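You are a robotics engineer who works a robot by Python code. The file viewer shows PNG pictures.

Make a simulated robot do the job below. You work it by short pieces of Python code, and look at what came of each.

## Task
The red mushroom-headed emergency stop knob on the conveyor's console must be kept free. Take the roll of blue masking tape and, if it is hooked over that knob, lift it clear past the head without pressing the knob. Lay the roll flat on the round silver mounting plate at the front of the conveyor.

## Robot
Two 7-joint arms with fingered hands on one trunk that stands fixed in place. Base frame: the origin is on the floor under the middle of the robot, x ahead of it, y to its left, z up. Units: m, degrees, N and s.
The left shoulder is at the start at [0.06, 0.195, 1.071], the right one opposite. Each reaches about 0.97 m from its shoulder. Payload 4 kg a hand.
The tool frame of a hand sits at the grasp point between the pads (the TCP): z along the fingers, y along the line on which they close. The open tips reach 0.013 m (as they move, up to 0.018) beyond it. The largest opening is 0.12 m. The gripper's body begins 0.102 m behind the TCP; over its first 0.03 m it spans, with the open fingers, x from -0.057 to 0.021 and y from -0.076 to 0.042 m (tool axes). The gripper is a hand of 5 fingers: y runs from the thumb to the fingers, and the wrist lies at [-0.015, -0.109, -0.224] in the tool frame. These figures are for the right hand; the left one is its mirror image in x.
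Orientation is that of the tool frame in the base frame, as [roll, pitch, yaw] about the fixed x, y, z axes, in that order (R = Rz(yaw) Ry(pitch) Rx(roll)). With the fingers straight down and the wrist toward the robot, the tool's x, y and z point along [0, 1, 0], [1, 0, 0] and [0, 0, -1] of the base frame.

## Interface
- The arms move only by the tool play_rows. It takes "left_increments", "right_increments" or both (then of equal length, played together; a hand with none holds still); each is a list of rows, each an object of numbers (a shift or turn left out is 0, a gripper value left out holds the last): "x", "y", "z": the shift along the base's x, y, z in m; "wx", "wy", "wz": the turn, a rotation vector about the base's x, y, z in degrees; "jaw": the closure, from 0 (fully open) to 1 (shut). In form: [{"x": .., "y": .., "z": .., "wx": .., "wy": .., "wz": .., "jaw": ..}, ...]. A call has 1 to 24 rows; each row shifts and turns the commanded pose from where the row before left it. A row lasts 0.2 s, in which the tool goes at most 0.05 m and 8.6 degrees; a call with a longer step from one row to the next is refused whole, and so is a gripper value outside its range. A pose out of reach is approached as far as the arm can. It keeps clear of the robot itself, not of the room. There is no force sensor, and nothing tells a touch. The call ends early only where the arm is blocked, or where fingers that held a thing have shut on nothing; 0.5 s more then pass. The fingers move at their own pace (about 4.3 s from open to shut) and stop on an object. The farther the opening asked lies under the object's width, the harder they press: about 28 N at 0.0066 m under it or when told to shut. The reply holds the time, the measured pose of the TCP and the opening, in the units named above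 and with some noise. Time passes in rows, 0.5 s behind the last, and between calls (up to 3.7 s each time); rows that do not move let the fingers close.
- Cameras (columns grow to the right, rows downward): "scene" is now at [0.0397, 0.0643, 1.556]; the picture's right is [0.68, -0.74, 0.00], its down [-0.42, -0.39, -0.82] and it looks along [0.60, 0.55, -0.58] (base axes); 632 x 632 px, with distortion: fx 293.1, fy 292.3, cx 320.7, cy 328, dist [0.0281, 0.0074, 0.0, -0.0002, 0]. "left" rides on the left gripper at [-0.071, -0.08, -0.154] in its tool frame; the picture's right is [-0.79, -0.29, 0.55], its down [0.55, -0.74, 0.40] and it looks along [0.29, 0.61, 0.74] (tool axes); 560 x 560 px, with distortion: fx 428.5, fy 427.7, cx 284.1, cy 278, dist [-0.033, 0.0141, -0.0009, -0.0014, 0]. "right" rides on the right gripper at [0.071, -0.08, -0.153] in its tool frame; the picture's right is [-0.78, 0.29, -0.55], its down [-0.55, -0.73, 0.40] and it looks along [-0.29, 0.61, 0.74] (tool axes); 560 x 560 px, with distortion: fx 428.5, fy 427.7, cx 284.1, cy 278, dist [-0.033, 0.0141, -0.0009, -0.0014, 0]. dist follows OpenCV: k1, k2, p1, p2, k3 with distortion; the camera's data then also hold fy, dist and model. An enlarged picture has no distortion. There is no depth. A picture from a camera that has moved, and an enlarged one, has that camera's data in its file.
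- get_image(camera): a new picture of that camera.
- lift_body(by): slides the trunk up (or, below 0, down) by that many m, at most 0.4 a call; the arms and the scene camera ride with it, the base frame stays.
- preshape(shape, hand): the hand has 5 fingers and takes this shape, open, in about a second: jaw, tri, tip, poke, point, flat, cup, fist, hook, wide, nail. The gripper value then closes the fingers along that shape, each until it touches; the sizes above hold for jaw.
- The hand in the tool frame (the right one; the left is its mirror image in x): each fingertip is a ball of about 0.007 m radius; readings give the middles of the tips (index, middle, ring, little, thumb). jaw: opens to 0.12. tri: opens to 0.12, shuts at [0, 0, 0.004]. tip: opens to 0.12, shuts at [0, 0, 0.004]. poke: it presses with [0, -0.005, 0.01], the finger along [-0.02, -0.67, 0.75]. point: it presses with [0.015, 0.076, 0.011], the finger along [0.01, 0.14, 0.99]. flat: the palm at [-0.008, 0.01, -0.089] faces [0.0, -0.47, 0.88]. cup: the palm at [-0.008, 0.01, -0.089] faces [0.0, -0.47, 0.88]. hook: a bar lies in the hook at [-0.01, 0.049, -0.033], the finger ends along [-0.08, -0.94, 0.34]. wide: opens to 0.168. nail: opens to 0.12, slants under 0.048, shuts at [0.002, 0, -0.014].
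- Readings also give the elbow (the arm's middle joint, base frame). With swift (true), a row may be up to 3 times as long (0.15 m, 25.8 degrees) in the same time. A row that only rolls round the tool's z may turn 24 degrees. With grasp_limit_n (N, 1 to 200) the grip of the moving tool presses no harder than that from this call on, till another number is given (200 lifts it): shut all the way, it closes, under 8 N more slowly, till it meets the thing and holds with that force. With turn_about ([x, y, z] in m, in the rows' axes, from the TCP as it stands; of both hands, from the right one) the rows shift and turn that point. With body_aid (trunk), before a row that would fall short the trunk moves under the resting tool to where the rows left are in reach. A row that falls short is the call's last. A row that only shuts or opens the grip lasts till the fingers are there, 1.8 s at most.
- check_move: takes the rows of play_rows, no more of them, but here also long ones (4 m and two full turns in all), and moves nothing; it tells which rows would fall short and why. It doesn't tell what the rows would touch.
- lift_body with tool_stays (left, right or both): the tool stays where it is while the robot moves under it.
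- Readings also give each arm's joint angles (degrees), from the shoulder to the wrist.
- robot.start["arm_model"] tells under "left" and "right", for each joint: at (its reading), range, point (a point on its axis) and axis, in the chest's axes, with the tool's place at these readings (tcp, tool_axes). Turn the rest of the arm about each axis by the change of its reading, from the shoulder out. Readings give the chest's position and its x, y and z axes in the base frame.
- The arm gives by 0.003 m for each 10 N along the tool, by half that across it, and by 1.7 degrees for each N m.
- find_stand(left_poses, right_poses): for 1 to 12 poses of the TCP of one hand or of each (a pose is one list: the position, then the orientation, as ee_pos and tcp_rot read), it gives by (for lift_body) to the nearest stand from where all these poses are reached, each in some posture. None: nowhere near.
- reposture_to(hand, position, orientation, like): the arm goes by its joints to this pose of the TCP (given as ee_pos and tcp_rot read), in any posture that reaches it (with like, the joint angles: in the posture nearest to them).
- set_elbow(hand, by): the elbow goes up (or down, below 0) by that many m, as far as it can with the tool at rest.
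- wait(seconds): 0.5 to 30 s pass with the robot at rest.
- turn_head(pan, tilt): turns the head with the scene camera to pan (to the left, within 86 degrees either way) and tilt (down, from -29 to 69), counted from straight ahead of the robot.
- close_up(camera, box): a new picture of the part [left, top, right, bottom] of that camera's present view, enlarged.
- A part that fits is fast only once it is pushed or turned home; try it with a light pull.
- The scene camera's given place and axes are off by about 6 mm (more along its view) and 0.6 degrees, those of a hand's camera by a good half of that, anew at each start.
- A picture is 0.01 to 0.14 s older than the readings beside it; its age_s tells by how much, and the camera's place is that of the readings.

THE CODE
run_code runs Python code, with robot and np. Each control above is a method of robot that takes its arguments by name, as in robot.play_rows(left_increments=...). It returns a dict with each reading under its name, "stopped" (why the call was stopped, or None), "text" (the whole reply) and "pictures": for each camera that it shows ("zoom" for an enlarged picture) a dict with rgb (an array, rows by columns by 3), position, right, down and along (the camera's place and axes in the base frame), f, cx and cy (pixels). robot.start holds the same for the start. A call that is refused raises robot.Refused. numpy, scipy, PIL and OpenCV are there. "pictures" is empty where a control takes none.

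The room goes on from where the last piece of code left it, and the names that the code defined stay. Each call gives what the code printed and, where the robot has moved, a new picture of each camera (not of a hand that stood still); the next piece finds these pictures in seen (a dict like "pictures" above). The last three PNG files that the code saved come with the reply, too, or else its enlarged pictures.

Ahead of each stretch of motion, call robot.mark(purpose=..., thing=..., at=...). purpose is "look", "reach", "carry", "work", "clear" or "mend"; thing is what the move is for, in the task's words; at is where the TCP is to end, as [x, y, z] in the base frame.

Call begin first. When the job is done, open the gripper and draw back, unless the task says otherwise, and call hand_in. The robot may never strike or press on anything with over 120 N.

Request:
begin()

```text
The code runs in /workdir/runs/start0.
time_s: 0.0
left_ee_pos: [0.3708, 0.4106, 1.1875]
left_tcp_rot: [180.0, -0.1, 90.0]
left_opening: 0.1197
left_shape: jaw
left_fingertips: [[-0.0067, 0.0674, 0.005], [0.0109, 0.0669, 0.005], [0.0283, 0.0686, -0.0002], [0.043, 0.0687, -0.0184], [0.0, -0.0677, 0.0019]]
left_joint angles: [6.4, -29.0, -1.9, 115.7, -14.3, 53.8, -10.8]
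left_elbow: [-0.0778, 0.2945, 1.3822]
right_ee_pos: [0.6085, 0.0354, 1.147]
right_tcp_rot: [-179.9, 0.0, 90.1]
right_opening: 0.1197
right_shape: jaw
right_fingertips: [[0.0059, 0.0663, 0.0051], [-0.0114, 0.0666, 0.005], [-0.0284, 0.0678, -0.0004], [-0.0438, 0.069, -0.0182], [0.0003, -0.067, 0.0025]]
right_joint angles: [-46.7, 25.3, -9.4, 93.8, -44.3, 49.7, 58.2]
right_elbow: [0.1907, -0.1764, 1.397]
trunk travel left (down, up): [-0.493, 0.097]
chest position: [0.0003, 0.0016, 1.07]
chest axes: [[1.0, 0.0004, -0.0009], [-0.0004, 1.0, -0.001], [0.0009, 0.001, 1.0]]
head pan, tilt: [42.6, 35.1]
at 0 s; pictures: scene, right, left
```

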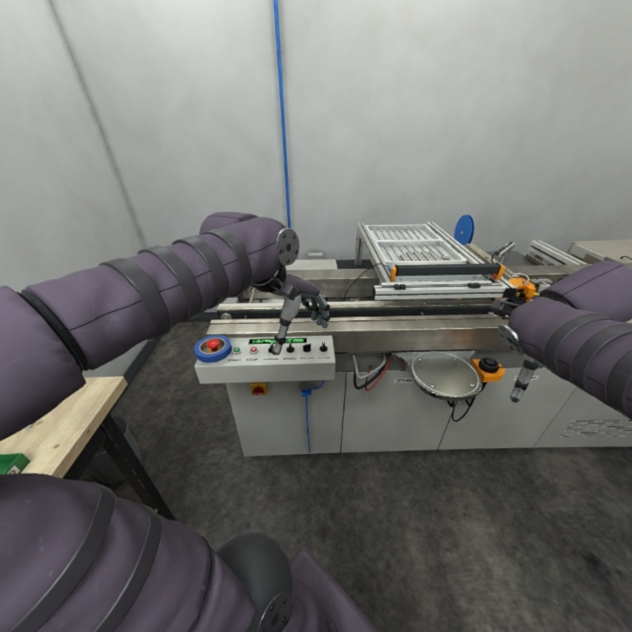

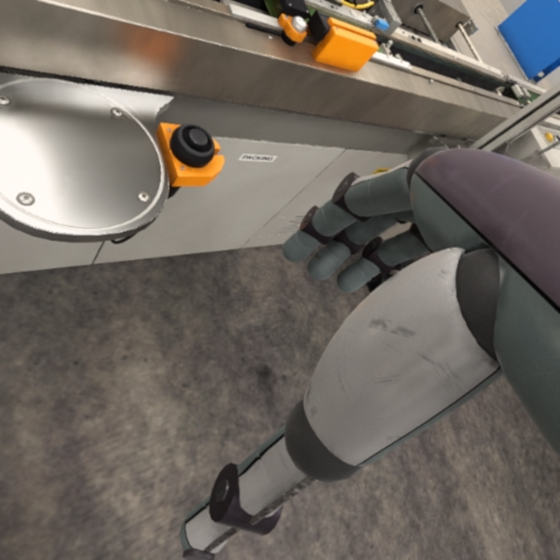

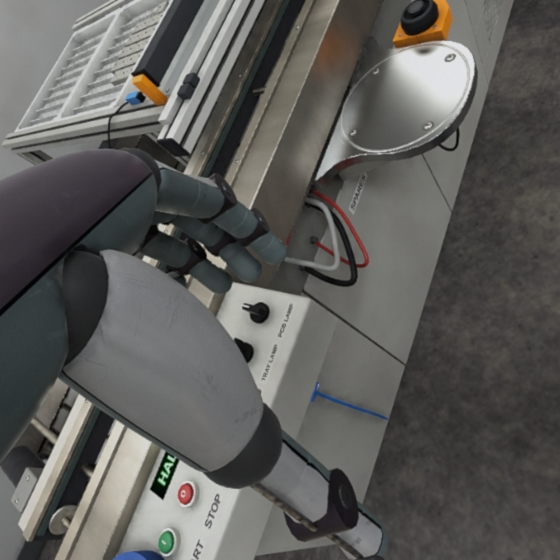

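```python
import json
print(robot.start.keys())
for k,v in robot.start['pictures'].items():
    print(k,{a:b for a,b in v.items() if a!='rgb'})
print(robot.start['arm_model'])
z1=robot.close_up(camera='scene',box=[170,305,276,411])
z2=robot.close_up(camera='scene',box=[395,325,505,435])
for z in (z1,z2):
    print({a:b for a,b in z['pictures']['zoom'].items() if a!='rgb'}, z['pictures']['zoom']['rgb'].shape)
```

```text
dict_keys(['stopped', 'text', 'time_s', 'left_ee_pos', 'left_tcp_rot', 'left_opening', 'left_shape', 'left_fingertips', 'left_joint angles', 'left_elbow', 'right_ee_pos', 'right_tcp_rot', 'right_opening', 'right_shape', 'right_fingertips', 'right_joint angles', 'right_elbow', 'trunk travel left (down, up)', 'chest position', 'chest axes', 'head pan, tilt', 'pictures', 'arm_model'])
scene {'position': array([0.0397, 0.0643, 1.556 ]), 'right': array([ 6.776e-01, -7.355e-01,  1.000e-04]), 'down': array([-0.4241, -0.3907, -0.817 ]), 'along': array([ 0.6009,  0.5535, -0.5766]), 'f': 293.1, 'cx': 320.7, 'cy': 328.0, 'fy': 292.3, 'dist': array([ 0.0281,  0.0074,  0.    , -0.0002,  0.    ]), 'model': 'radial', 'age_s': 0.07}
right {'position': array([0.5283, 0.108 , 1.3005]), 'right': array([ 0.2904, -0.785 ,  0.5472]), 'down': array([-0.7352, -0.549 , -0.3976]), 'along': array([ 0.6125, -0.2869, -0.7366]), 'f': 428.5, 'cx': 284.1, 'cy': 278.0, 'fy': 427.7, 'dist': array([-0.033 ,  0.0141, -0.0009, -0.0014,  0.    ]), 'model': 'radial', 'age_s': 0.092}
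left {'position': array([0.2887, 0.3402, 1.3414]), 'right': array([-0.2914, -0.7859, -0.5453]), 'down': array([-0.7367,  0.548 , -0.3962]), 'along': array([ 0.6102,  0.2863, -0.7386]), 'f': 428.5, 'cx': 284.1, 'cy': 278.0, 'fy': 427.7, 'dist': array([-0.033 ,  0.0141, -0.0009, -0.0014,  0.    ]), 'model': 'radial', 'age_s': 0.085}
{'left': {'at': [6.41, -29.0, -1.87, 115.72, -14.28, 53.79, -10.8], 'range': [[-129.0, 129.0], [-84.0, 118.0], [-147.0, 147.0], [2.0, 147.0], [-164.0, 164.0], [-115.0, 115.0], [-172.0, 172.0]], 'point': [[0.0592, 0.1368, -0.1556], [0.059, 0.1936, 0.0005], [0.008, 0.2199, 0.0893], [-0.0784, 0.2919, 0.3119], [0.0312, 0.3222, 0.3479], [0.2592, 0.4224, 0.3422], [0.3014, 0.4225, 0.2863]], 'axis': [[-0.0009, 0.342, 0.9397], [-0.1113, 0.9338, -0.34], [0.4826, -0.2483, -0.84], [-0.1395, 0.9249, -0.3536], [-0.9884, -0.1516, -0.0064], [-0.1499, 0.9823, -0.1119], [-0.6026, -0.0011, 0.798]], 'slides': [False, False, False, False, False, False, False], 'tcp': [0.3681, 0.4077, 0.1186], 'tool_axes': [[-0.0004, 1.0, 0.001], [1.0, 0.0004, 0.001], [0.001, 0.001, -1.0]]}, 'right': {'at': [-46.74, 25.28, -9.41, 93.84, -44.33, 49.68, 58.24], 'range': [[-129.0, 129.0], [-84.0, 118.0], [-147.0, 147.0], [2.0, 147.0], [-164.0, 164.0], [-115.0, 115.0], [-172.0, 172.0]], 'point': [[0.0592, -0.1385, -0.1559], [0.059, -0.1957, 0.0002], [0.0898, -0.1976, 0.1012], [0.1893, -0.1778, 0.3291], [0.2824, -0.1033, 0.3336], [0.4971, 0.0187, 0.3009], [0.5393, 0.0188, 0.2451]], 'axis': [[0.0009, 0.3438, -0.9391], [-0.7285, 0.6435, 0.2349], [0.2918, -0.0188, 0.9563], [-0.6173, 0.76, 0.2033], [0.7094, 0.6495, -0.2737], [-0.6792, 0.5263, -0.5116], [0.6026, 0.0018, -0.7981]], 'slides': [False, False, False, False, False, False, False], 'tcp': [0.6059, 0.0342, 0.0774], 'tool_axes': [[-0.0012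, 1.0, 0.0014], [1.0, 0.0012, 0.0009], [0.0009, 0.0014, -1.0]]}}
{'position': array([0.0397, 0.0643, 1.556 ]), 'right': array([ 6.776e-01, -7.355e-01,  1.000e-04]), 'down': array([-0.4241, -0.3907, -0.817 ]), 'along': array([ 0.6009,  0.5535, -0.5766]), 'f': 1748.5, 'cx': 894.5, 'cy': 137.2, 'age_s': 0.07} (632, 632, 3)
{'position': array([0.0397, 0.0643, 1.556 ]), 'right': array([ 6.776e-01, -7.355e-01,  1.000e-04]), 'down': array([-0.4241, -0.3907, -0.817 ]), 'along': array([ 0.6009,  0.5535, -0.5766]), 'f': 1688.6, 'cx': -421.8, 'cy': 17.4, 'age_s': 0.07} (632, 632, 3)
at 0 s; pictures: 002_zoom.png, 003_zoom.png
```

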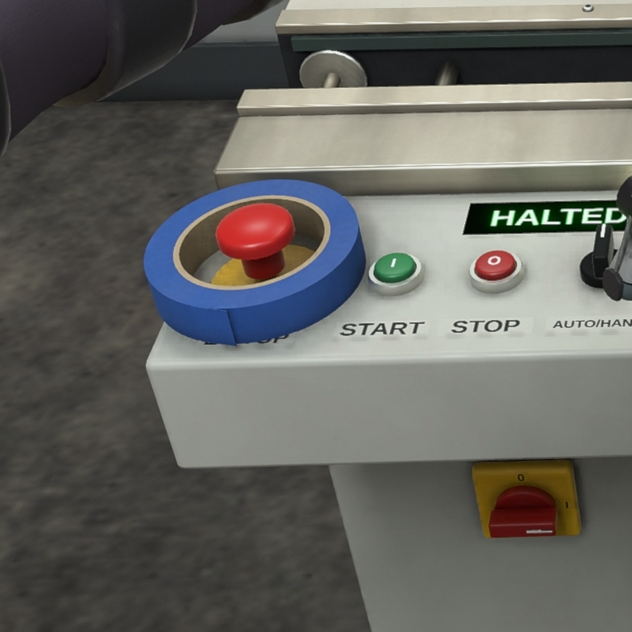

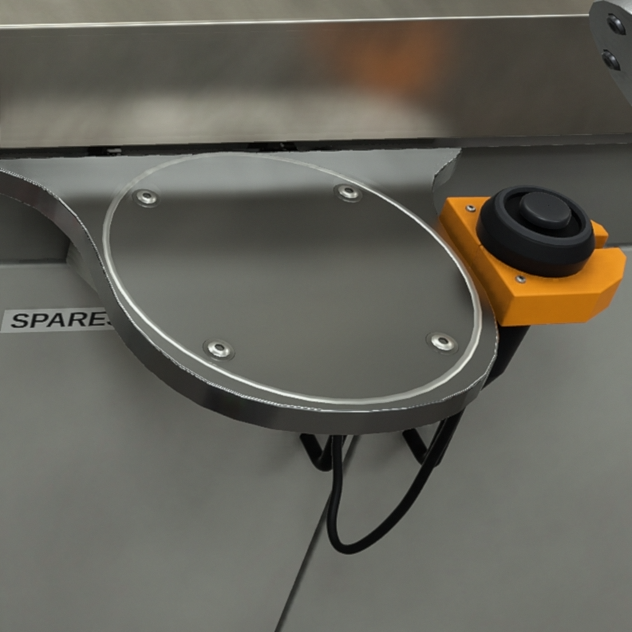

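```python
import cv2
from PIL import Image
from scipy.spatial.transform import Rotation as Rot
def ray(c,uv):
    uv=np.array(uv,float)
    fx=c['f']; fy=c.get('fy',fx)
    if 'dist' in c and c['dist'] is not None:
        K=np.array([[fx,0,c['cx']],[0,fy,c['cy']],[0,0,1]])
        p=cv2.undistortPoints(uv.reshape(1,1,2),K,np.array(c['dist'])).ravel()
    else:
        p=np.array([(uv[0]-c['cx'])/fx,(uv[1]-c['cy'])/fy])
    d=np.array(c['right'])*p[0]+np.array(c['down'])*p[1]+np.array(c['along'])
    return np.array(c['position']),d/np.linalg.norm(d)
def proj(c,P):
    P=np.atleast_2d(P)-np.array(c['position'])
    q=np.stack([P@c['right'],P@c['down'],P@c['along']],1)
    fx=c['f']; fy=c.get('fy',fx)
    K=np.array([[fx,0,c['cx']],[0,fy,c['cy']],[0,0,1]])
    d=np.array(c['dist']) if 'dist' in c else np.zeros(5)
    return cv2.projectPoints(q,np.zeros(3),np.zeros(3),K,d)[0].reshape(-1,2)
def tri(*obs):
    A=np.zeros((3,3));b=np.zeros(3);rs=[]
    for c,uv in obs:
        o,d=ray(c,uv);M=np.eye(3)-np.outer(d,d);A+=M;b+=M@o;rs.append((o,M))
    P=np.linalg.solve(A,b)
    return P,[float(np.linalg.norm(M@(P-o))) for o,M in rs]
def onz(c,uv,z):
    o,d=ray(c,uv);return o+d*(z-o[2])/d[2]
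np.set_printoptions(precision=4,suppress=True)
Z1=z1['pictures']['zoom'];Z2=z2['pictures']['zoom']
Z3=robot.close_up(camera='left',box=[100,420,240,560])['pictures']['zoom']
Z4=robot.close_up(camera='left',box=[320,10,500,190])['pictures']['zoom']
Z5=robot.close_up(camera='right',box=[0,50,230,280])['pictures']['zoom']
```

```text
at 0 s; pictures: 004_zoom.png, 005_zoom.png, 006_zoom.png
```

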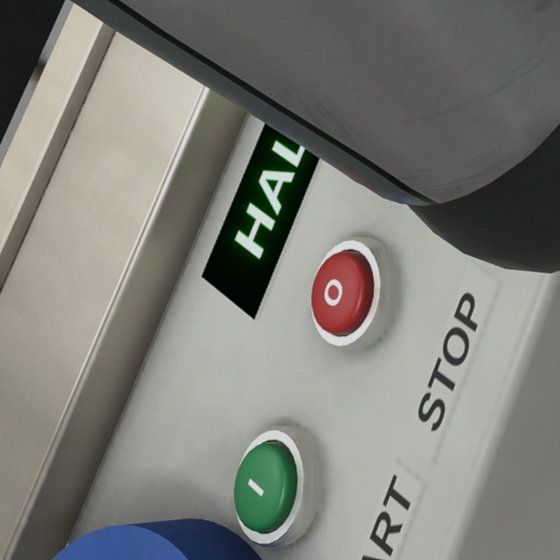

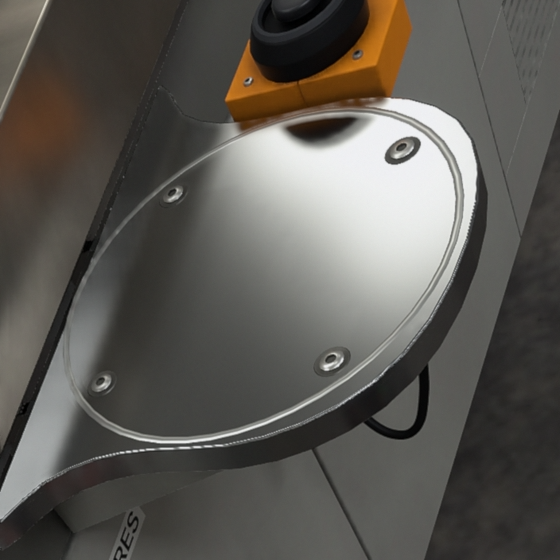

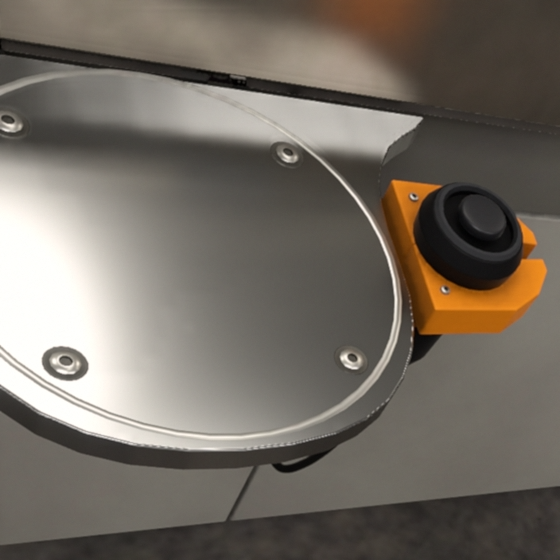

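```python
scr={'BL':[(146,197),(102,381),(8,121)],'BR':[(348,192),(173,194),(287,152)],'FR':[(442,341),(402,149),(351,357)],'FL':[(219,348),(332,360),(65,360)]}
S={}
for k,(a,b,c) in scr.items():
    S[k]=tri((Z2,a),(Z4,b),(Z5,c))[0]
    print(k,tri((Z2,a),(Z4,b),(Z5,c)),tri((Z4,b),(Z5,c)))
print(np.mean(list(S.values()),0))
for k,a,b in [('stop',(495,261),(333,292)),('start',(394,263),(256,487)),('dispTL',(470,203),(202,276)),('dispBL',(463,235),(255,319)),('S',(461,327),(432,413)),('P',(512,326),(466,310)),('T',(417,323),(395,485))]:
    print(k,tri((Z1,a),(Z3,b)))
Z6=robot.close_up(camera='scene',box=[250,300,356,406])['pictures']['zoom']
Z7=robot.close_up(camera='left',box=[200,260,360,420])['pictures']['zoom']
Z8=robot.close_up(camera='scene',box=[185,322,241,378])['pictures']['zoom']
```

```text
BL (array([0.8586, 0.3277, 0.8658]), [0.012496798552940828, 0.00924409886678723, 0.009284660594676475]) (array([0.8653, 0.3226, 0.861 ]), [0.006518237837921452, 0.0065182378379211895])
BR (array([0.9388, 0.2381, 0.8729]), [0.01065760718488463, 0.008170949822944048, 0.01025407653728626]) (array([0.9521, 0.2334, 0.8633]), [0.006909777526409213, 0.006909777526409328])
FR (array([0.8503, 0.1507, 0.8738]), [0.009596803051648714, 0.008302745386273333, 0.010305501756971987]) (array([0.8638, 0.1444, 0.8621]), [0.007189110504375476, 0.007189110504375445])
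FL (array([0.7697, 0.2391, 0.8658]), [0.01124281281884057, 0.009339994363362159, 0.009485483199999525]) (array([0.7768, 0.2339, 0.8592]), [0.007109723061263417, 0.007109723061263351])
[0.8544 0.2389 0.8696]
stop (array([0.4277, 0.699 , 0.9656]), [0.008475107034878712, 0.008475107034878618])
start (array([0.3952, 0.7481, 0.9548]), [0.008650046757677034, 0.00865004675767708])
dispTL (array([0.4604, 0.77  , 0.9472]), [0.009342304388652838, 0.009342304388652684])
dispBL (array([0.4387, 0.7462, 0.9501]), [0.008955557667904098, 0.008955557667904002])
S (array([0.389 , 0.6778, 0.9574]), [0.008187744878282424, 0.00818774487828224])
P (array([0.4076, 0.6593, 0.958 ]), [0.008095250910065192, 0.008095250910064774])
T (array([0.3787, 0.7017, 0.951 ]), [0.00950921045096792, 0.009509210450967781])
at 0 s; pictures: 007_zoom.png, 008_zoom.png, 009_zoom.png
```

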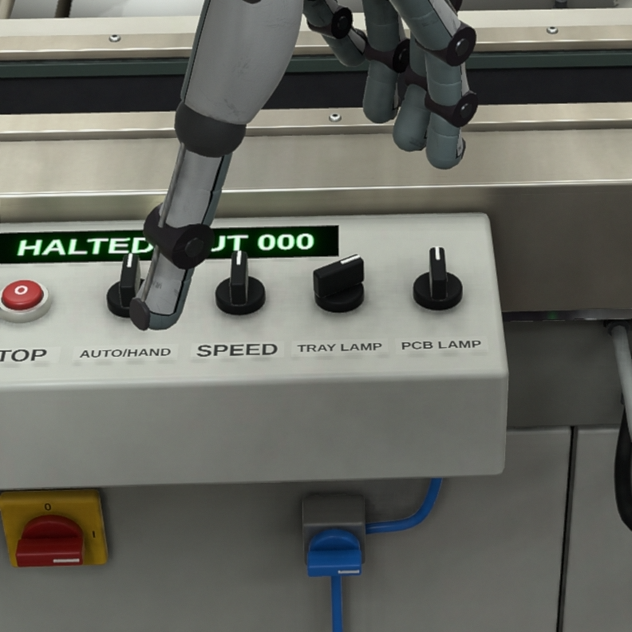

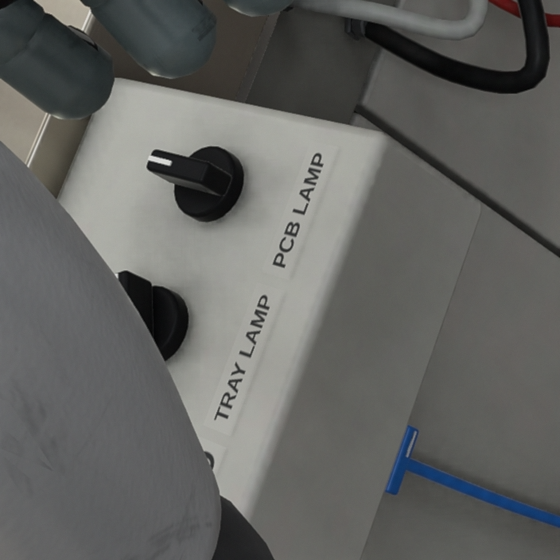

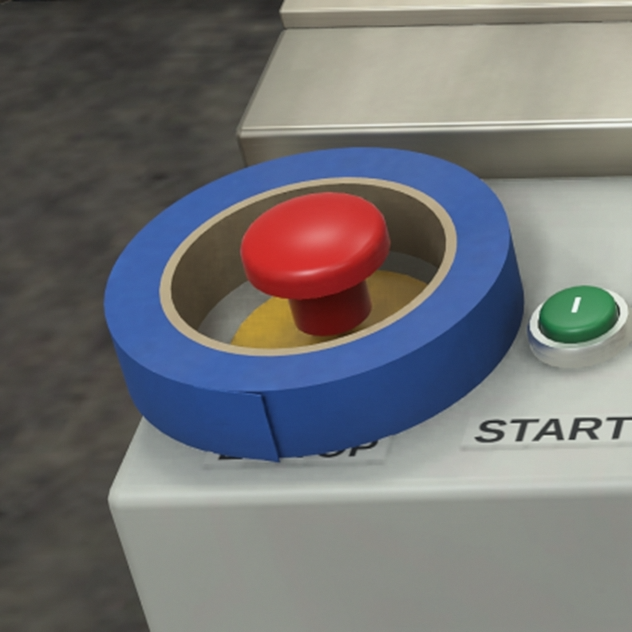

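```python
def Rm(rpy): return Rot.from_euler('xyz',rpy,degrees=True).as_matrix()
st=robot.start
def tips(r,h): return np.array(r[h+'_ee_pos'])+np.array(r[h+'_fingertips'])@Rm(r[h+'_tcp_rot']).T
def show(c,pts,name,rad=None):
    im=np.ascontiguousarray(c['rgb']).copy()
    for P,p in zip(pts,proj(c,pts)):
        r=3 if rad is None else rad*c['f']/((P-c['position'])@c['along'])
        if abs(p).max()<5000: cv2.circle(im,(int(round(p[0]*16)),int(round(p[1]*16))),int(r*16),(255,255,0),1,cv2.LINE_AA,4)
    if name: Image.fromarray(im).save(name)
    return im
Z9=robot.close_up(camera='left',box=[170,170,310,310])['pictures']['zoom']
Z10=robot.close_up(camera='right',box=[270,170,410,310])['pictures']['zoom']
Z11=robot.close_up(camera='scene',box=[470,310,576,416])['pictures']['zoom']
a=show(Z6,tips(st,'left'),None,0.007);b=show(Z11,tips(st,'right'),None,0.007)
Image.fromarray(np.hstack([a,b])).save('a.png')
a=show(Z9,tips(st,'left'),None,0.007);b=show(Z10,tips(st,'right'),None,0.007)
Image.fromarray(np.hstack([a,b])).save('b.png')
```

```text
at 0 s; pictures: a.png, b.png
```

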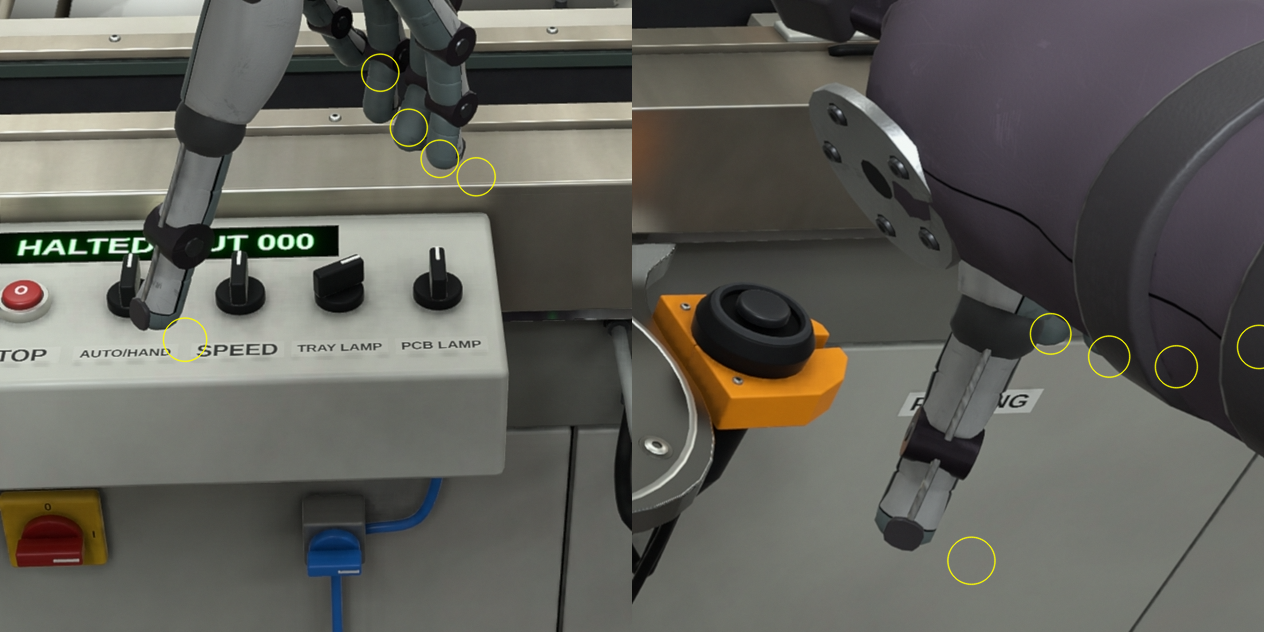

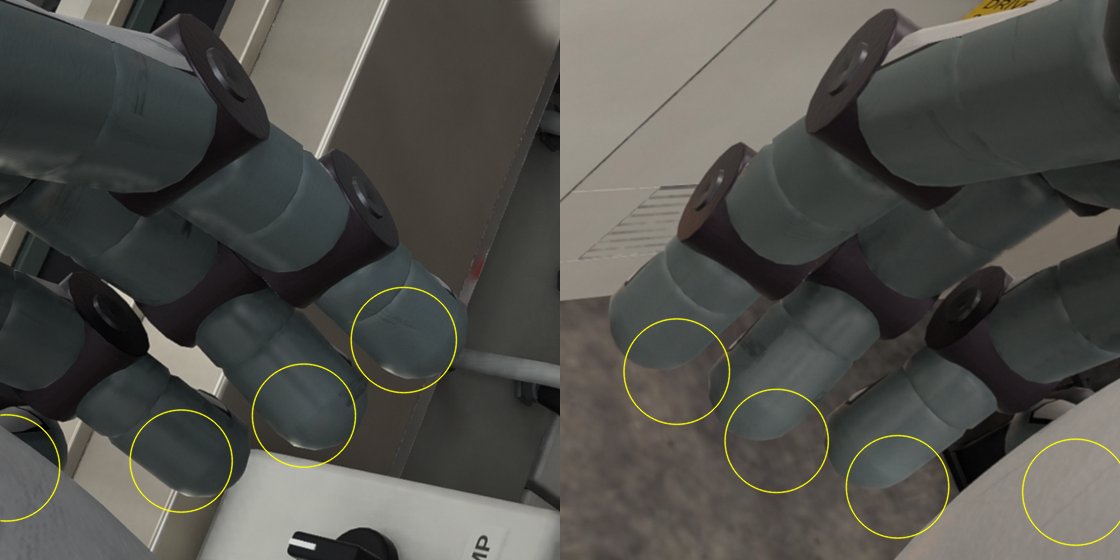

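```python
from scipy.optimize import least_squares
def corr(c,p):
    # p: shift (cam axes, m) and rotvec (cam axes, rad)
    A=np.stack([c['right'],c['down'],c['along']],1)
    U,_,Vt=np.linalg.svd(A);A=U@Vt
    B=A@Rot.from_rotvec(p[3:]).as_matrix()
    d=dict(c);d['position']=np.array(c['position'])+A@p[:3];d['right'],d['down'],d['along']=B.T
    return d
tl=tips(st,'left');tr=tips(st,'right')
known=[('s',Z6,(446,150),tl[0]),('s',Z6,(411,134),tl[1]),('s',Z6,(379,105),tl[2]),('s',Z6,(158,310),tl[4]),
('s',Z11,(274,523),tr[4]),('s',Z11,(418,326),tr[1]),
('l',Z9,(413,323),tl[0]),('l',Z9,(312,396),tl[1]),('l',Z9,(193,443),tl[2]),
('r',Z10,(104,315),tr[0]),('r',Z10,(204,385),tr[1]),('r',Z10,(322,433),tr[2])]
obs={k:[('s',Z2,a),('l',Z4,b),('r',Z5,c)] for k,(a,b,c) in scr.items()}
obs['o1']=[('s',Z2,(471,208)),('l',Z4,(248,81)),('r',Z5,(414,197))]
obs['o2']=[('s',Z2,(521,279)),('l',Z4,(357,55)),('r',Z5,(445,289))]
for k,a,b in [('stop',(495,261),(333,292)),('start',(394,263),(256,487)),('dispTL',(470,203),(202,276)),('dispBL',(463,235),(255,319)),('S',(461,327),(432,413)),('P',(512,326),(466,310)),('T',(417,323),(395,485))]:
    obs[k]=[('s',Z1,a),('l',Z3,b)]
for k,a,b in [('pcbP',(406,345),(280,262)),('pcbP2',(477,344),(317,160)),('trayT',(302,348),(221,415)),('trayP',(378,346),(264,301)),('sw',(437,253),(160,160))]:
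    obs[k]=[('s',Z6,a),('l',Z7,b)]
idx={'s':0,'l':1,'r':2}
def BA(obs,known,planes):
    names=list(obs)
    X0=np.array([tri(*[(c,uv) for _,c,uv in obs[n]])[0] for n in names])
    def res(x):
        cp=x[:18].reshape(3,6);X=x[18:].reshape(-1,3);r=[]
        r+=list(cp[0]/np.array([.005,.005,.008,.01,.01,.01]))
        for i in (1,2): r+=list(cp[i]/np.array([.003,.003,.004,.006,.006,.006]))
        for n,P in zip(names,X):
            for k,c,uv in obs[n]:
                r+=list((proj(corr(c,cp[idx[k]]),P)[0]-uv)/c['f']/0.0012)
        for k,c,uv,P in known:
            r+=list((proj(corr(c,cp[idx[k]]),P)[0]-uv)/c['f']*np.linalg.norm(P-c['position'])/0.002)
        for pl in planes:
            z=np.array([X[names.index(n),2] for n in pl]);r+=list((z-z.mean())/0.001)
        return np.array(r)
    s=least_squares(res,np.r_[np.zeros(18),X0.ravel()],x_scale=0.01)
    return s.x[:18].reshape(3,6),dict(zip(names,s.x[18:].reshape(-1,3))),s
cp,X,s=BA(obs,known,[['BL','BR','FR','FL'],['S','P','T','pcbP','pcbP2','trayT','trayP']])
print(cp,s.cost,len(s.fun))
for k,v in X.items(): print(k,v)
print(np.round(s.fun,1))
```

```text
[[ 0.0053  0.0051 -0.0094 -0.0061  0.0081 -0.0015]
 [-0.0009  0.0016  0.0034 -0.0004 -0.0041 -0.0011]
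 [ 0.0012  0.0055  0.0005 -0.0078  0.0025 -0.0048]] 9.967700787779787 137
BL [0.8748 0.3249 0.8454]
BR [0.9672 0.2334 0.8451]
FR [0.8751 0.1416 0.8453]
FL [0.783  0.2336 0.8454]
o1 [0.9879 0.1677 0.8568]
o2 [0.944  0.1242 0.8566]
stop [0.4398 0.7149 0.9401]
start [0.4006 0.7527 0.9411]
dispTL [0.4693 0.7787 0.9297]
dispBL [0.448  0.7568 0.9306]
S [0.4   0.695 0.929]
P [0.4205 0.6767 0.9287]
T [0.3872 0.713  0.9288]
pcbP [0.5591 0.5362 0.9289]
pcbP2 [0.5867 0.5093 0.9288]
trayT [0.5198 0.5762 0.9288]
trayP [0.549  0.547  0.9288]
sw [0.6066 0.5559 0.9549]
[ 1.1  1.  -1.2 -0.6  0.8 -0.1 -0.3  0.5  0.9 -0.1 -0.7 -0.2  0.4  1.8
  0.1 -1.3  0.4 -0.8  0.5 -0.1  0.2  0.4 -0.  -0.1 -0.1 -0.5 -0.  -0.2
 -0.1  0.3 -0.   0.1 -0.3 -0.2 -0.   0.2 -0.   0.1 -0.4 -0.1  0.1  0.3
  0.   0.1  0.3  0.1  0.  -0.3 -0.2  0.1  0.1 -0.   0.1 -0.1 -0.3 -0.2
  0.2 -0.1 -0.1 -0.1  0.1 -0.   0.1  0.1 -0.1  0.  -0.1 -0.1  0.  -0.
 -0.8  0.3  0.  -0.4 -0.2 -0.6  0.3  0.   1.2  0.7 -0.5  0.4 -0.2  0.4
 -0.1 -0.2 -0.2 -0.3  0.1 -0.1 -0.1  0.   0.  -0.1  0.1  0.  -0.   0.1
  0.2 -0.2  0.   0.2  0.1  0.4  0.   0.1  0.3 -0.2 -0.  -0.   0.6  0.1
 -0.2  0.3  0.3  0.1  0.2  0.4 -0.2  0.3 -0.   0.1 -0.   0.1  0.2  0.1
  0.1 -0.2  0.   0.1  0.2 -0.1 -0.1  0.  -0.1  0.   0. ]
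at 0 s; pictures: none, as the robot has not moved
```

```python
C8=corr(Z8,cp[0])
outer=[(105,300),(112,270),(150,222),(200,188),(270,159),(355,147),(420,156),(470,177),(502,207),(511,238),(498,280),(450,327),(380,366),(300,388),(250,392),(190,386),(135,360),(111,330)]
core=[(160,292),(175,252),(220,212),(280,186),(345,177),(400,185),(440,207),(457,243),(443,280),(400,317),(330,347),(270,355),(210,347),(172,322)]
bottom=[(150,425),(200,449),(260,459),(330,453),(400,432),(460,398),(505,353),(523,310)]
def circres(c,pts,cx,cy,z,r): 
    P=np.array([onz(c,p,z) for p in pts]);return np.hypot(P[:,0]-cx,P[:,1]-cy)-r
def f(x):
    return np.r_[circres(C8,outer,x[0],x[1],x[2],x[3]),circres(C8,core,x[0],x[1],x[2],x[4]),circres(C8,bottom,x[0],x[1],0.929,x[3])]
s=least_squares(f,[0.35,0.8,0.955,0.055,0.04]);print(s.x,np.round(s.fun*1000,1))
roll=s.x
def circ(cx,cy,z,r,n=72):
    t=np.linspace(0,2*np.pi,n);return np.stack([cx+r*np.cos(t),cy+r*np.sin(t),z+0*t],1)
def lines(c,Ls,name=None,im=None):
    if im is None: im=np.ascontiguousarray(c['rgb']).copy()
    for L in Ls:
        cv2.polylines(im,[np.round(proj(c,L)*16).astype(np.int32)],False,(255,255,0),1,cv2.LINE_AA,4)
    if name: Image.fromarray(im).save(name)
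    return im
print('corner',onz(C8,(110,495),0.929),onz(C8,(140,420),0.929),onz(C8,(632,483),0.929),onz(C8,(632,175),0.929),onz(C8,(480,179),0.929))
for z in (0.929,0.932,0.935):print('stem',onz(C8,(333,312),z))
for z in (0.955,0.96,0.965,0.97,0.975):print('head',onz(C8,(316,246),z),onz(C8,(314,235),z),np.linalg.norm(onz(C8,(241,256),z)-onz(C8,(390,236),z)))
for z in (0.945,0.95,0.955,0.96,0.965):print('rail',onz(C8,(238,132),z),onz(C8,(632,124),z))
lines(C8,[circ(*roll[:3],roll[3]),circ(*roll[:3],roll[4]),circ(*roll[:2],0.929,roll[3]),circ(*roll[:2],0.929,roll[4]-0.003)],'a.png')
```

```text
[0.3515 0.8107 0.9538 0.0558 0.0408] [-0.2 -0.  -0.2 -0.1  0.7  0.3 -1.1 -1.2 -0.   0.7  0.9 -0.2 -0.1  0.2
  0.2  0.4 -0.1 -0.3 -0.  -0.1  0.2  0.7  0.3 -0.3 -0.1  0.4  0.3 -0.4
 -0.3 -0.4 -0.1 -0.3  0.5 -0.1  0.2  0.  -0.  -0.3 -0.2  0.1]
corner [0.273  0.7918 0.929 ] [0.2944 0.8142 0.929 ] [0.3732 0.6903 0.929 ] [0.4562 0.8074 0.929 ] [0.4229 0.8403 0.929 ]
stem [0.3571 0.8165 0.929 ]
stem [0.3556 0.8129 0.932 ]
stem [0.3541 0.8093 0.935 ]
head [0.3566 0.8151 0.955 ] [0.359 0.82  0.955] 0.04145214653432999
head [0.354  0.8087 0.96  ] [0.3563 0.8137 0.96  ] 0.04110801111720706
head [0.3513 0.8024 0.965 ] [0.3536 0.8073 0.965 ] 0.04076387570008432
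head [0.3486 0.7961 0.97  ] [0.3509 0.8009 0.97  ] 0.04041974028296152
head [0.346  0.7898 0.975 ] [0.3483 0.7946 0.975 ] 0.040075604865838776
rail [0.376  0.8954 0.945 ] [0.4608 0.8099 0.945 ]
rail [0.3732 0.8886 0.95  ] [0.4573 0.8037 0.95  ]
rail [0.3704 0.8817 0.955 ] [0.4539 0.7975 0.955 ]
rail [0.3676 0.8748 0.96  ] [0.4504 0.7913 0.96  ]
rail [0.3648 0.8679 0.965 ] [0.4469 0.7852 0.965 ]
at 0 s; pictures: a.png
```

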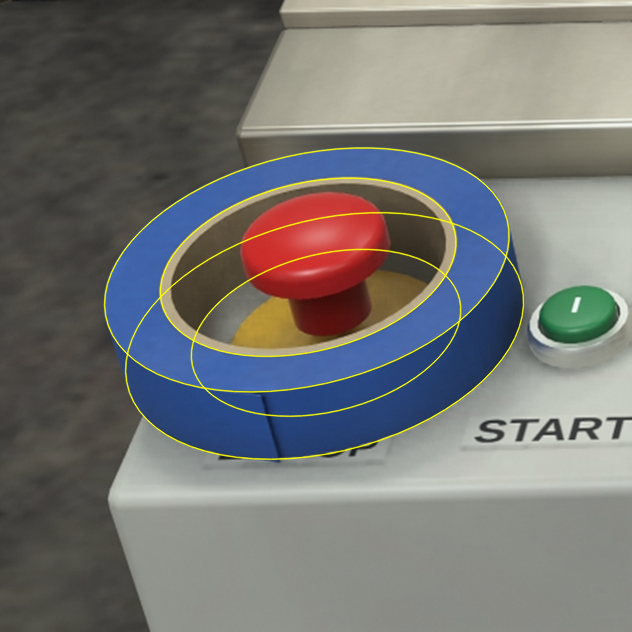

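```python
C2=corr(Z2,cp[0])
rim=[(103,240),(130,185),(220,153),(330,172),(420,228),(470,280),(481,325),(450,380),(360,404),(260,390),(170,345),(120,290)]
s=least_squares(lambda x:circres(C2,rim,x[0],x[1],0.844,x[2]),[0.87,0.23,0.1]);print('plate',s.x,np.round(s.fun*1000,1))
for yaw in (85,95,105):
    print(yaw,robot.find_stand(left_poses=[[0.3515,0.8107,0.946,180,0,175],[0.875,0.233,0.862,180,0,yaw],[0.875,0.233,0.95,180,0,yaw]])['text'])
p0=np.array(st['left_ee_pos'])
def R_(d,w=(0,0,0)): return dict(x=float(d[0]),y=float(d[1]),z=float(d[2]),wx=float(w[0]),wy=float(w[1]),wz=float(w[2]))
h=np.array([0.3515,0.8107,1.04])
rows=[R_(h-p0,(0,0,85)),R_((0,0,-0.094)),R_((0,0,0.08)),R_((0.3,-0.28,0),(0,0,-40)),R_((0.2235,-0.2977,-0.09),(0,0,-35)),R_((0,0,-0.074))]
print(robot.check_move(left_increments=rows)['text'])
```

```text
plate [0.8727 0.2328 0.1069] [ 0.1 -0.8  1.7  0.8 -3.8  1.1  1.3  0.8 -1.  -0.1  0.6 -0.5]
85 by: None
95 by: None
105 by: None
every row is in reach
left fingertips at the last pose, as now bent (base frame): [[0.94, 0.237, 0.858], [0.937, 0.254, 0.858], [0.935, 0.271, 0.863], [0.934, 0.286, 0.881], [0.807, 0.22, 0.861]]
at 0 s; pictures: scene
```

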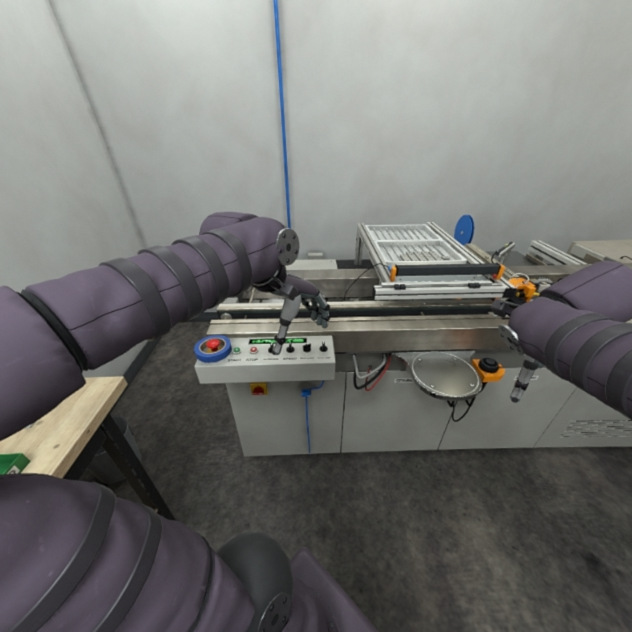

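```python
M=st['arm_model']['left']
def fk(q,full=False):
    Rr=np.eye(3);t=np.zeros(3);pts=[]
    for i in range(7):
        a=np.array(M['axis'][i]);a/=np.linalg.norm(a);p=np.array(M['point'][i])
        pts.append(Rr@p+t)
        Ri=Rot.from_rotvec(a*np.radians(q[i]-M['at'][i])).as_matrix()
        t=t+Rr@(p-Ri@p);Rr=Rr@Ri
    CA=np.array(st['chest axes']).T;c0=np.array(st['chest position'])
    P=CA@(Rr@np.array(M['tcp'])+t)+c0;T=CA@Rr@np.array(M['tool_axes']).T
    return (P,T,np.array(pts)@CA.T+c0) if full else (P,T)
P,T,pts=fk(M['at'],True);print(P,T,pts)
for e in (2,10,15,20,25,30,40,50):
    q=list(M['at']);q[3]=e;pp=fk(q,True)[2];print(e,np.linalg.norm(pp[5]-pp[1]))
sh=pts[1];wt=T.T@(pts[5]-P);print(wt)
for tilt in (0,2,3,4):
  for yaw in (90,100):
    print(tilt,yaw,[round(np.linalg.norm(np.array([0.874,0.233,z])+Rm([180+tilt,0,yaw])@wt-sh),4) for z in (0.862,0.9,0.95,1.0)],Rm([180+tilt,0,yaw])[:,2])
for pose in ([0.3515,0.8107,0.946,180,0,175],[0.874,0.233,0.862,180,0,100],[0.874,0.233,0.862,177,0,100],[0.865,0.233,0.862,177,0,100],[0.855,0.233,0.862,177,0,100]):
    print(pose,robot.find_stand(left_poses=[pose])['text'])
```

```text
[0.3683 0.4096 1.1879] [[-0.0008  1.      0.0001]
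 [ 1.      0.0008  0.    ]
 [ 0.      0.0001 -1.    ]] [[ 0.0593  0.1383  0.9142]
 [ 0.0592  0.1952  1.0703]
 [ 0.0083  0.2216  1.1591]
 [-0.0779  0.2938  1.3817]
 [ 0.0317  0.3242  1.4175]
 [ 0.2596  0.4244  1.4115]
 [ 0.3018  0.4245  1.3556]]
2 0.7103866827604621
10 0.7141620436142619
15 0.7147690514076989
20 0.7140260186178047
25 0.7119343924971993
30 0.7084982481378633
40 0.6976218059460042
50 0.6814815405211334
[ 0.015  -0.1087 -0.2237]
0 90 [np.float64(0.7082), np.float64(0.7101), np.float64(0.7156), np.float64(0.7245)] [ 0. -0. -1.]
0 100 [np.float64(0.7061), np.float64(0.708), np.float64(0.7135), np.float64(0.7224)] [ 0.  0. -1.]
2 90 [np.float64(0.7162), np.float64(0.7182), np.float64(0.7239), np.float64(0.733)] [-0.0349  0.     -0.9994]
2 100 [np.float64(0.714), np.float64(0.7161), np.float64(0.7218), np.float64(0.7309)] [-0.0344 -0.0061 -0.9994]
3 90 [np.float64(0.7202), np.float64(0.7223), np.float64(0.7281), np.float64(0.7372)] [-0.0523  0.     -0.9986]
3 100 [np.float64(0.718), np.float64(0.7201), np.float64(0.7259), np.float64(0.7351)] [-0.0515 -0.0091 -0.9986]
4 90 [np.float64(0.7242), np.float64(0.7264), np.float64(0.7323), np.float64(0.7415)] [-0.0698  0.     -0.9976]
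4 100 [np.float64(0.7221), np.float64(0.7242), np.float64(0.7301), np.float64(0.7393)] [-0.0687 -0.0121 -0.9976]
[0.3515, 0.8107, 0.946, 180, 0, 175] by: 0.0
[0.874, 0.233, 0.862, 180, 0, 100] by: None
[0.874, 0.233, 0.862, 177, 0, 100] by: None
[0.865, 0.233, 0.862, 177, 0, 100] by: 0.0
[0.855, 0.233, 0.862, 177, 0, 100] by: 0.0
at 0 s; pictures: scene
```

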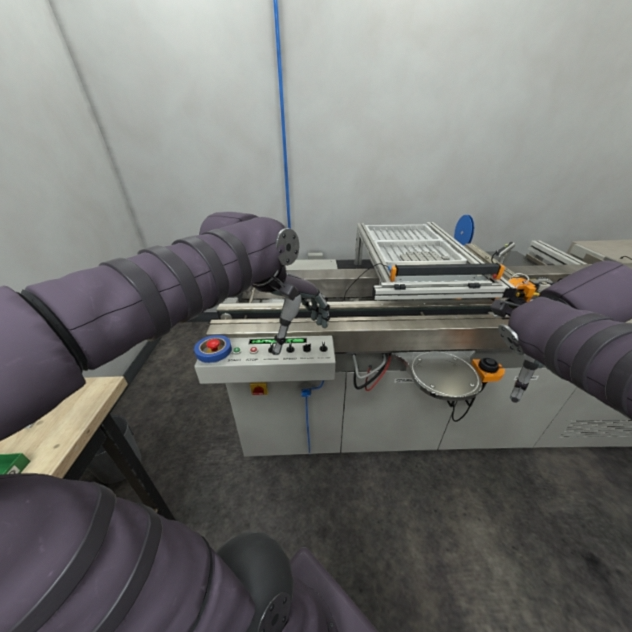

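```python
Z12=robot.close_up(camera='left',box=[200,360,400,560])['pictures']['zoom']
C6=corr(Z6,cp[0]);C9=corr(Z9,cp[1]);CL=corr(st['pictures']['left'],cp[1])
T0=Rm(st['left_tcp_rot'])
def totool(P): return T0.T@(P-p0)
for n,a,c,b in [('thumb tip',(158,310),CL,(362,537)),('thumb ip',(179,234),CL,(320,508)),('thumb mcp',(209,130),CL,(245,450)),
  ('idx tip',(446,150),C9,(413,323)),('idx dip',(449,104),C9,(325,230)),('idx pip',(447,45),C9,(180,110))]:
    P,e=tri((C6,a),(c,b));print(n,totool(P),e)
```

```text
thumb tip [ 0.0015 -0.0661  0.004 ] [0.00039403419594528726, 0.00039403419594518475]
thumb ip [-0.0017 -0.0574 -0.0246] [6.29419546915903e-05, 6.294195469171432e-05]
thumb mcp [-0.0051 -0.0446 -0.0604] [5.796859407515167e-06, 5.796859407457084e-06]
idx tip [-0.0067  0.067   0.0039] [2.234650196649579e-05, 2.2346501966341725e-05]
idx dip [-0.0099  0.0648 -0.0196] [0.00043310255130359207, 0.00043310255130368547]
idx pip [-0.0118  0.0609 -0.048 ] [0.0009836338921512771, 0.0009836338921512982]
at 0 s; pictures: 024_zoom.png
```

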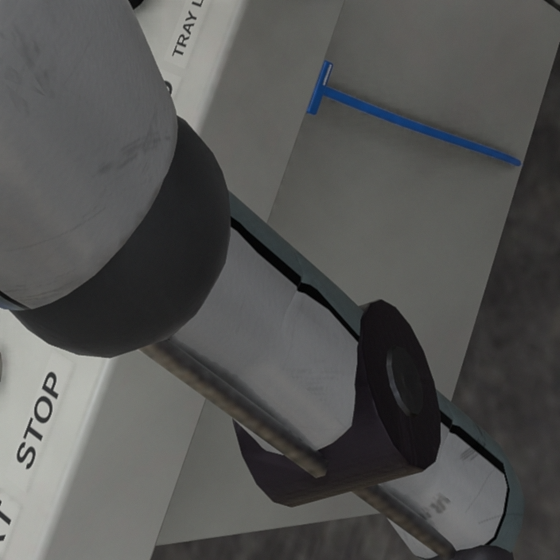

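```python
from scipy.interpolate import PchipInterpolator, CubicSpline
from scipy.spatial.transform import Slerp
cmdP=np.array(st['left_ee_pos']);cmdR=Rot.from_euler('xyz',st['left_tcp_rot'],degrees=True)
def plan(ctrl,rpy,n,jaw=None,ease=True):
    # Bezier through control points from the commanded pose, eased
    C=[cmdP]+[np.array(c,float) for c in ctrl]
    def bez(t):
        Q=list(C)
        while len(Q)>1: Q=[(1-t)*a+t*b for a,b in zip(Q[:-1],Q[1:])]
        return Q[0]
    ts=np.linspace(0,1,400);B=np.array([bez(t) for t in ts]);L=np.r_[0,np.cumsum(np.linalg.norm(np.diff(B,axis=0),axis=1))]
    v=np.minimum(1,np.minimum(np.arange(n)+0.7,n-0.3-np.arange(n))/min(3,n/2)) if ease else np.ones(n)
    u=np.cumsum(v)/v.sum()
    R1=cmdR if rpy is None else (rpy if isinstance(rpy,Rot) else Rot.from_euler('xyz',rpy,degrees=True))
    sl=Slerp([0,1],Rot.concatenate([cmdR,R1]))
    rows=[];p=cmdP;r=cmdR
    for k,ui in enumerate(u):
        ui=min(ui,1)
        q=bez(np.interp(ui*L[-1],L,ts));rr=sl(ui)
        row=R_(q-p,(rr*r.inv()).as_rotvec(degrees=True))
        if jaw is not None: row['jaw']=float(jaw)
        rows.append(row);p=q;r=rr
    return rows
def stats(rows): return max(np.linalg.norm([r['x'],r['y'],r['z']]) for r in rows),max(np.linalg.norm([r['wx'],r['wy'],r['wz']]) for r in rows)
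def go(rows,**kw):
    global cmdP,cmdR,last
    last=robot.play_rows(left_increments=rows,**kw)
    for r in rows:
        cmdP=cmdP+[r.get('x',0),r.get('y',0),r.get('z',0)];cmdR=Rot.from_rotvec([r.get('wx',0),r.get('wy',0),r.get('wz',0)],degrees=True)*cmdR
    print('stopped',last['stopped'],'cmd',cmdP,cmdR.as_euler('xyz',degrees=True))
    for k in last:
        if k.startswith('left') or k in('time_s','chest position'): print(k,last[k])
    return last
hov=[0.350,0.810,1.025]
rows=plan([[0.365,0.66,1.17],[0.35,0.81,1.12],hov],[176,0,187],15,jaw=0.17)
print(stats(rows));t=robot.check_move(left_increments=rows)['text'];print(t)
if t.startswith('every row') and stats(rows)[0]<0.05 and stats(rows)[1]<8.6:
    robot.mark(purpose='reach',thing='roll of blue masking tape',at=[0.350,0.810,0.947])
    r=robot.preshape(shape='wide',hand='left');print(r['left_opening'],r['left_fingertips'])
    go(rows)
```

```text
(np.float64(0.0372974587460707), np.float64(7.8272818321531785))
every row is in reach
left fingertips at the last pose, as now bent (base frame): [[0.346, 0.876, 1.025], [0.329, 0.873, 1.025], [0.312, 0.872, 1.03], [0.297, 0.87, 1.048], [0.357, 0.742, 1.019]]
0.1676 [[-0.0065, 0.0907, -0.0119], [0.0107, 0.0904, -0.0144], [0.0285, 0.0906, -0.0157], [0.045, 0.0881, -0.0319], [0.0001, -0.0903, -0.015]]
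stopped None cmd [0.35  0.81  1.025] [ 176.    0. -173.]
time_s 4.5
left_ee_pos [0.3481, 0.8097, 1.0242]
left_tcp_rot [176.0, 0.3, -172.8]
left_opening 0.1409
left_shape wide
left_fingertips [[-0.0068, 0.0774, -0.0009], [0.0113, 0.0772, -0.0016], [0.0281, 0.0767, -0.0049], [0.0436, 0.0782, -0.023], [-0.0005, -0.0771, -0.0044]]
left_joint angles [39.8, 15.3, -13.6, 90.6, -59.6, 40.2, 82.7]
left_elbow [0.1524, 0.3909, 1.3497]
left joints allow a turn about the tool's z of [30.0, -70.0]
chest position [0.0012, 0.0019, 1.0712]
at 5 s; pictures: scene, left
```

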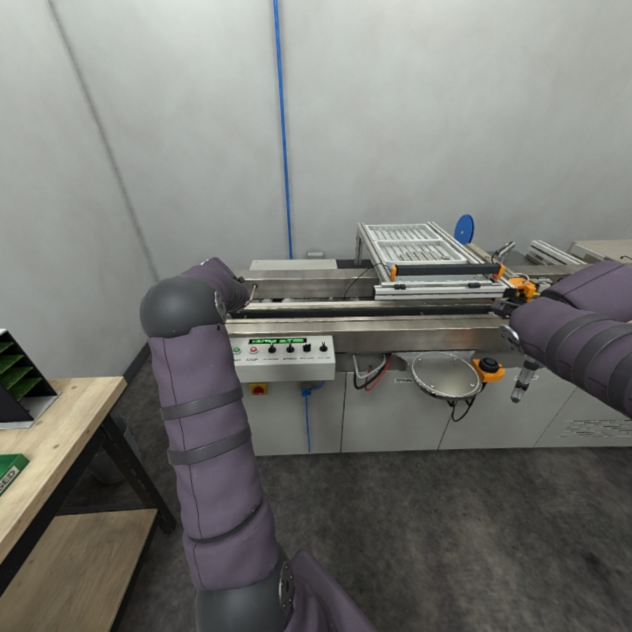

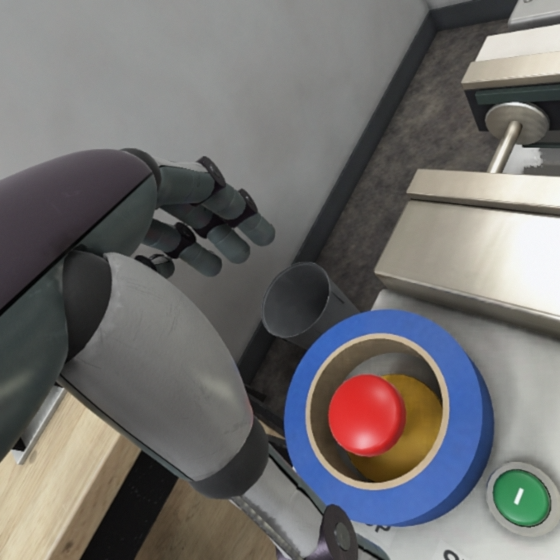

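```python
Z13=robot.close_up(camera='left',box=[270,260,560,550])['pictures']['zoom']
C13=corr(Z13,cp[1])
lines(C13,[circ(*roll[:3],roll[3]),circ(*roll[:3],roll[4]),circ(*roll[:2],0.929,roll[3]),circ(0.3555,0.812,0.958,0.0205),circ(*X['start'],0.001)],'a.png')
Image.fromarray(Z13['rgb']).save('b.png')
print(Z13['position'],seen['left']['position'])
```

```text
[0.4293 0.7294 1.172 ] [0.4293 0.7294 1.172 ]
at 5 s; pictures: a.png, b.png
```

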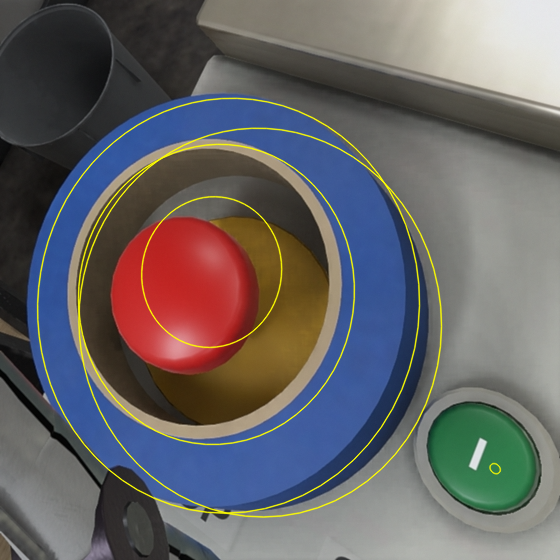

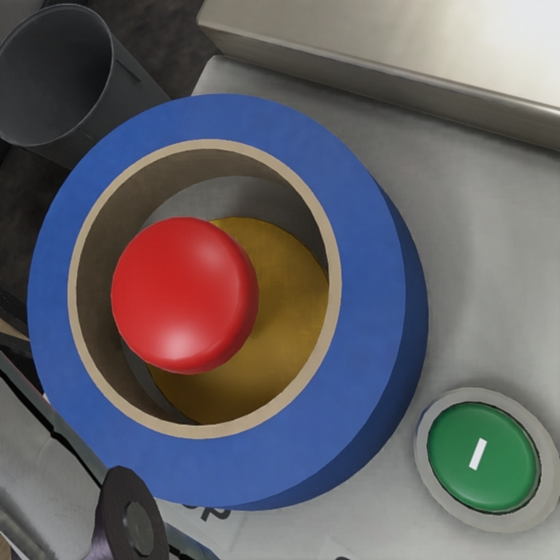

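```python
L1=seen['left']
obs['start'].append(('l',Z13,(478,454)))
obs['railc']=[('s',Z8,(238,131)),('l',Z13,(196,21))]
obs['rail2']=[('s',Z1,(243,90)),('l',L1,(417,169))]
obs['rail3']=[('s',Z1,(237,108)),('l',L1,(407,193))]
t2=tips(last,'left')
Z14=robot.close_up(camera='left',box=[160,160,300,300])['pictures']['zoom']
cp2,X2,s=BA(obs,known,[['BL','BR','FR','FL'],['S','P','T','pcbP','pcbP2','trayT','trayP']])
print(cp2,s.cost)
for k in ['BL','BR','FR','FL','start','S','railc','rail2','rail3']: print(k,X2[k])
C13=corr(Z13,cp2[1]);C8=corr(Z8,cp2[0])
outer2=[(220,94),(150,105),(100,140),(55,200),(28,300),(45,390),(100,468),(215,507),(290,484),(350,432),(392,360),(405,290),(390,210),(350,150),(290,108)]
core2=[(205,140),(140,160),(90,214),(68,290),(88,375),(140,425),(200,438),(270,416),(322,360),(342,290),(325,212),(270,155)]
def f(x):
    return np.r_[circres(C8,outer,x[0],x[1],x[2],x[3]),circres(C8,core,x[0],x[1],x[2],x[4]),2*circres(C13,outer2,x[0],x[1],x[2],x[3]),2*circres(C13,core2,x[0],x[1],x[2],x[4])]
s=least_squares(f,roll);print(s.x,np.round(s.fun*1000,1));roll2=s.x
print('head',tri((C8,(316,246)),(C13,(185,295))))
for z in (0.951,0.954,0.957):
    s=least_squares(lambda x:np.r_[circres(C13,outer2,x[0],x[1],z,x[2]),circres(C13,core2,x[0],x[1],z,x[3])],[.35,.81,.055,.04]);print(z,s.x)
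a=lines(C13,[circ(*roll2[:3],roll2[3]),circ(*roll2[:3],roll2[4]),circ(*roll2[:2],roll2[2]-0.0245,roll2[3])])
b=show(corr(Z14,cp2[1]),t2,None,0.007)
Image.fromarray(np.hstack([a,b])).save('a.png')
print(fk(last['left_joint angles'])[0])
```

```text
[[ 0.0072  0.0053 -0.0115 -0.0054  0.0047 -0.0009]
 [-0.0003  0.0017  0.0016 -0.0021 -0.0062 -0.0005]
 [ 0.0014  0.0056 -0.0005 -0.0078  0.0004 -0.0057]] 10.823059787053799
BL [0.8731 0.3258 0.8462]
BR [0.9653 0.2344 0.8459]
FR [0.8735 0.1426 0.846 ]
FL [0.7815 0.2345 0.8462]
start [0.3991 0.7547 0.9412]
S [0.3982 0.6957 0.9301]
railc [0.3738 0.8969 0.9469]
rail2 [0.4273 0.9538 0.9512]
rail3 [0.4144 0.9389 0.9511]
[0.3494 0.8116 0.9553 0.0561 0.0411] [-0.4 -0.2 -0.3 -0.3  0.5  0.  -1.4 -1.4 -0.2  0.6  0.9 -0.2  0.   0.2
  0.2  0.2 -0.4 -0.5 -0.3 -0.4 -0.   0.4  0.  -0.6 -0.4  0.3  0.3 -0.4
 -0.3 -0.5 -0.4 -0.6 -0.3  2.7  0.7 -0.8 -0.2 -0.3  1.1  0.7 -0.8 -2.1
 -0.9  0.3  0.9  0.2 -0.1 -0.5 -0.4 -1.  -0.1  1.2  1.   0.1 -0.2  0.2
  0.7  0.5  0. ]
head (array([0.3498, 0.8037, 0.9656]), [0.0003496885635484936, 0.00034968856354854845])
0.951 [0.3479 0.8133 0.0572 0.042 ]
0.954 [0.349  0.8121 0.0565 0.0414]
0.957 [0.35   0.811  0.0557 0.0408]
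[0.3466 0.8099 1.0258]
at 5 s; pictures: a.png
```

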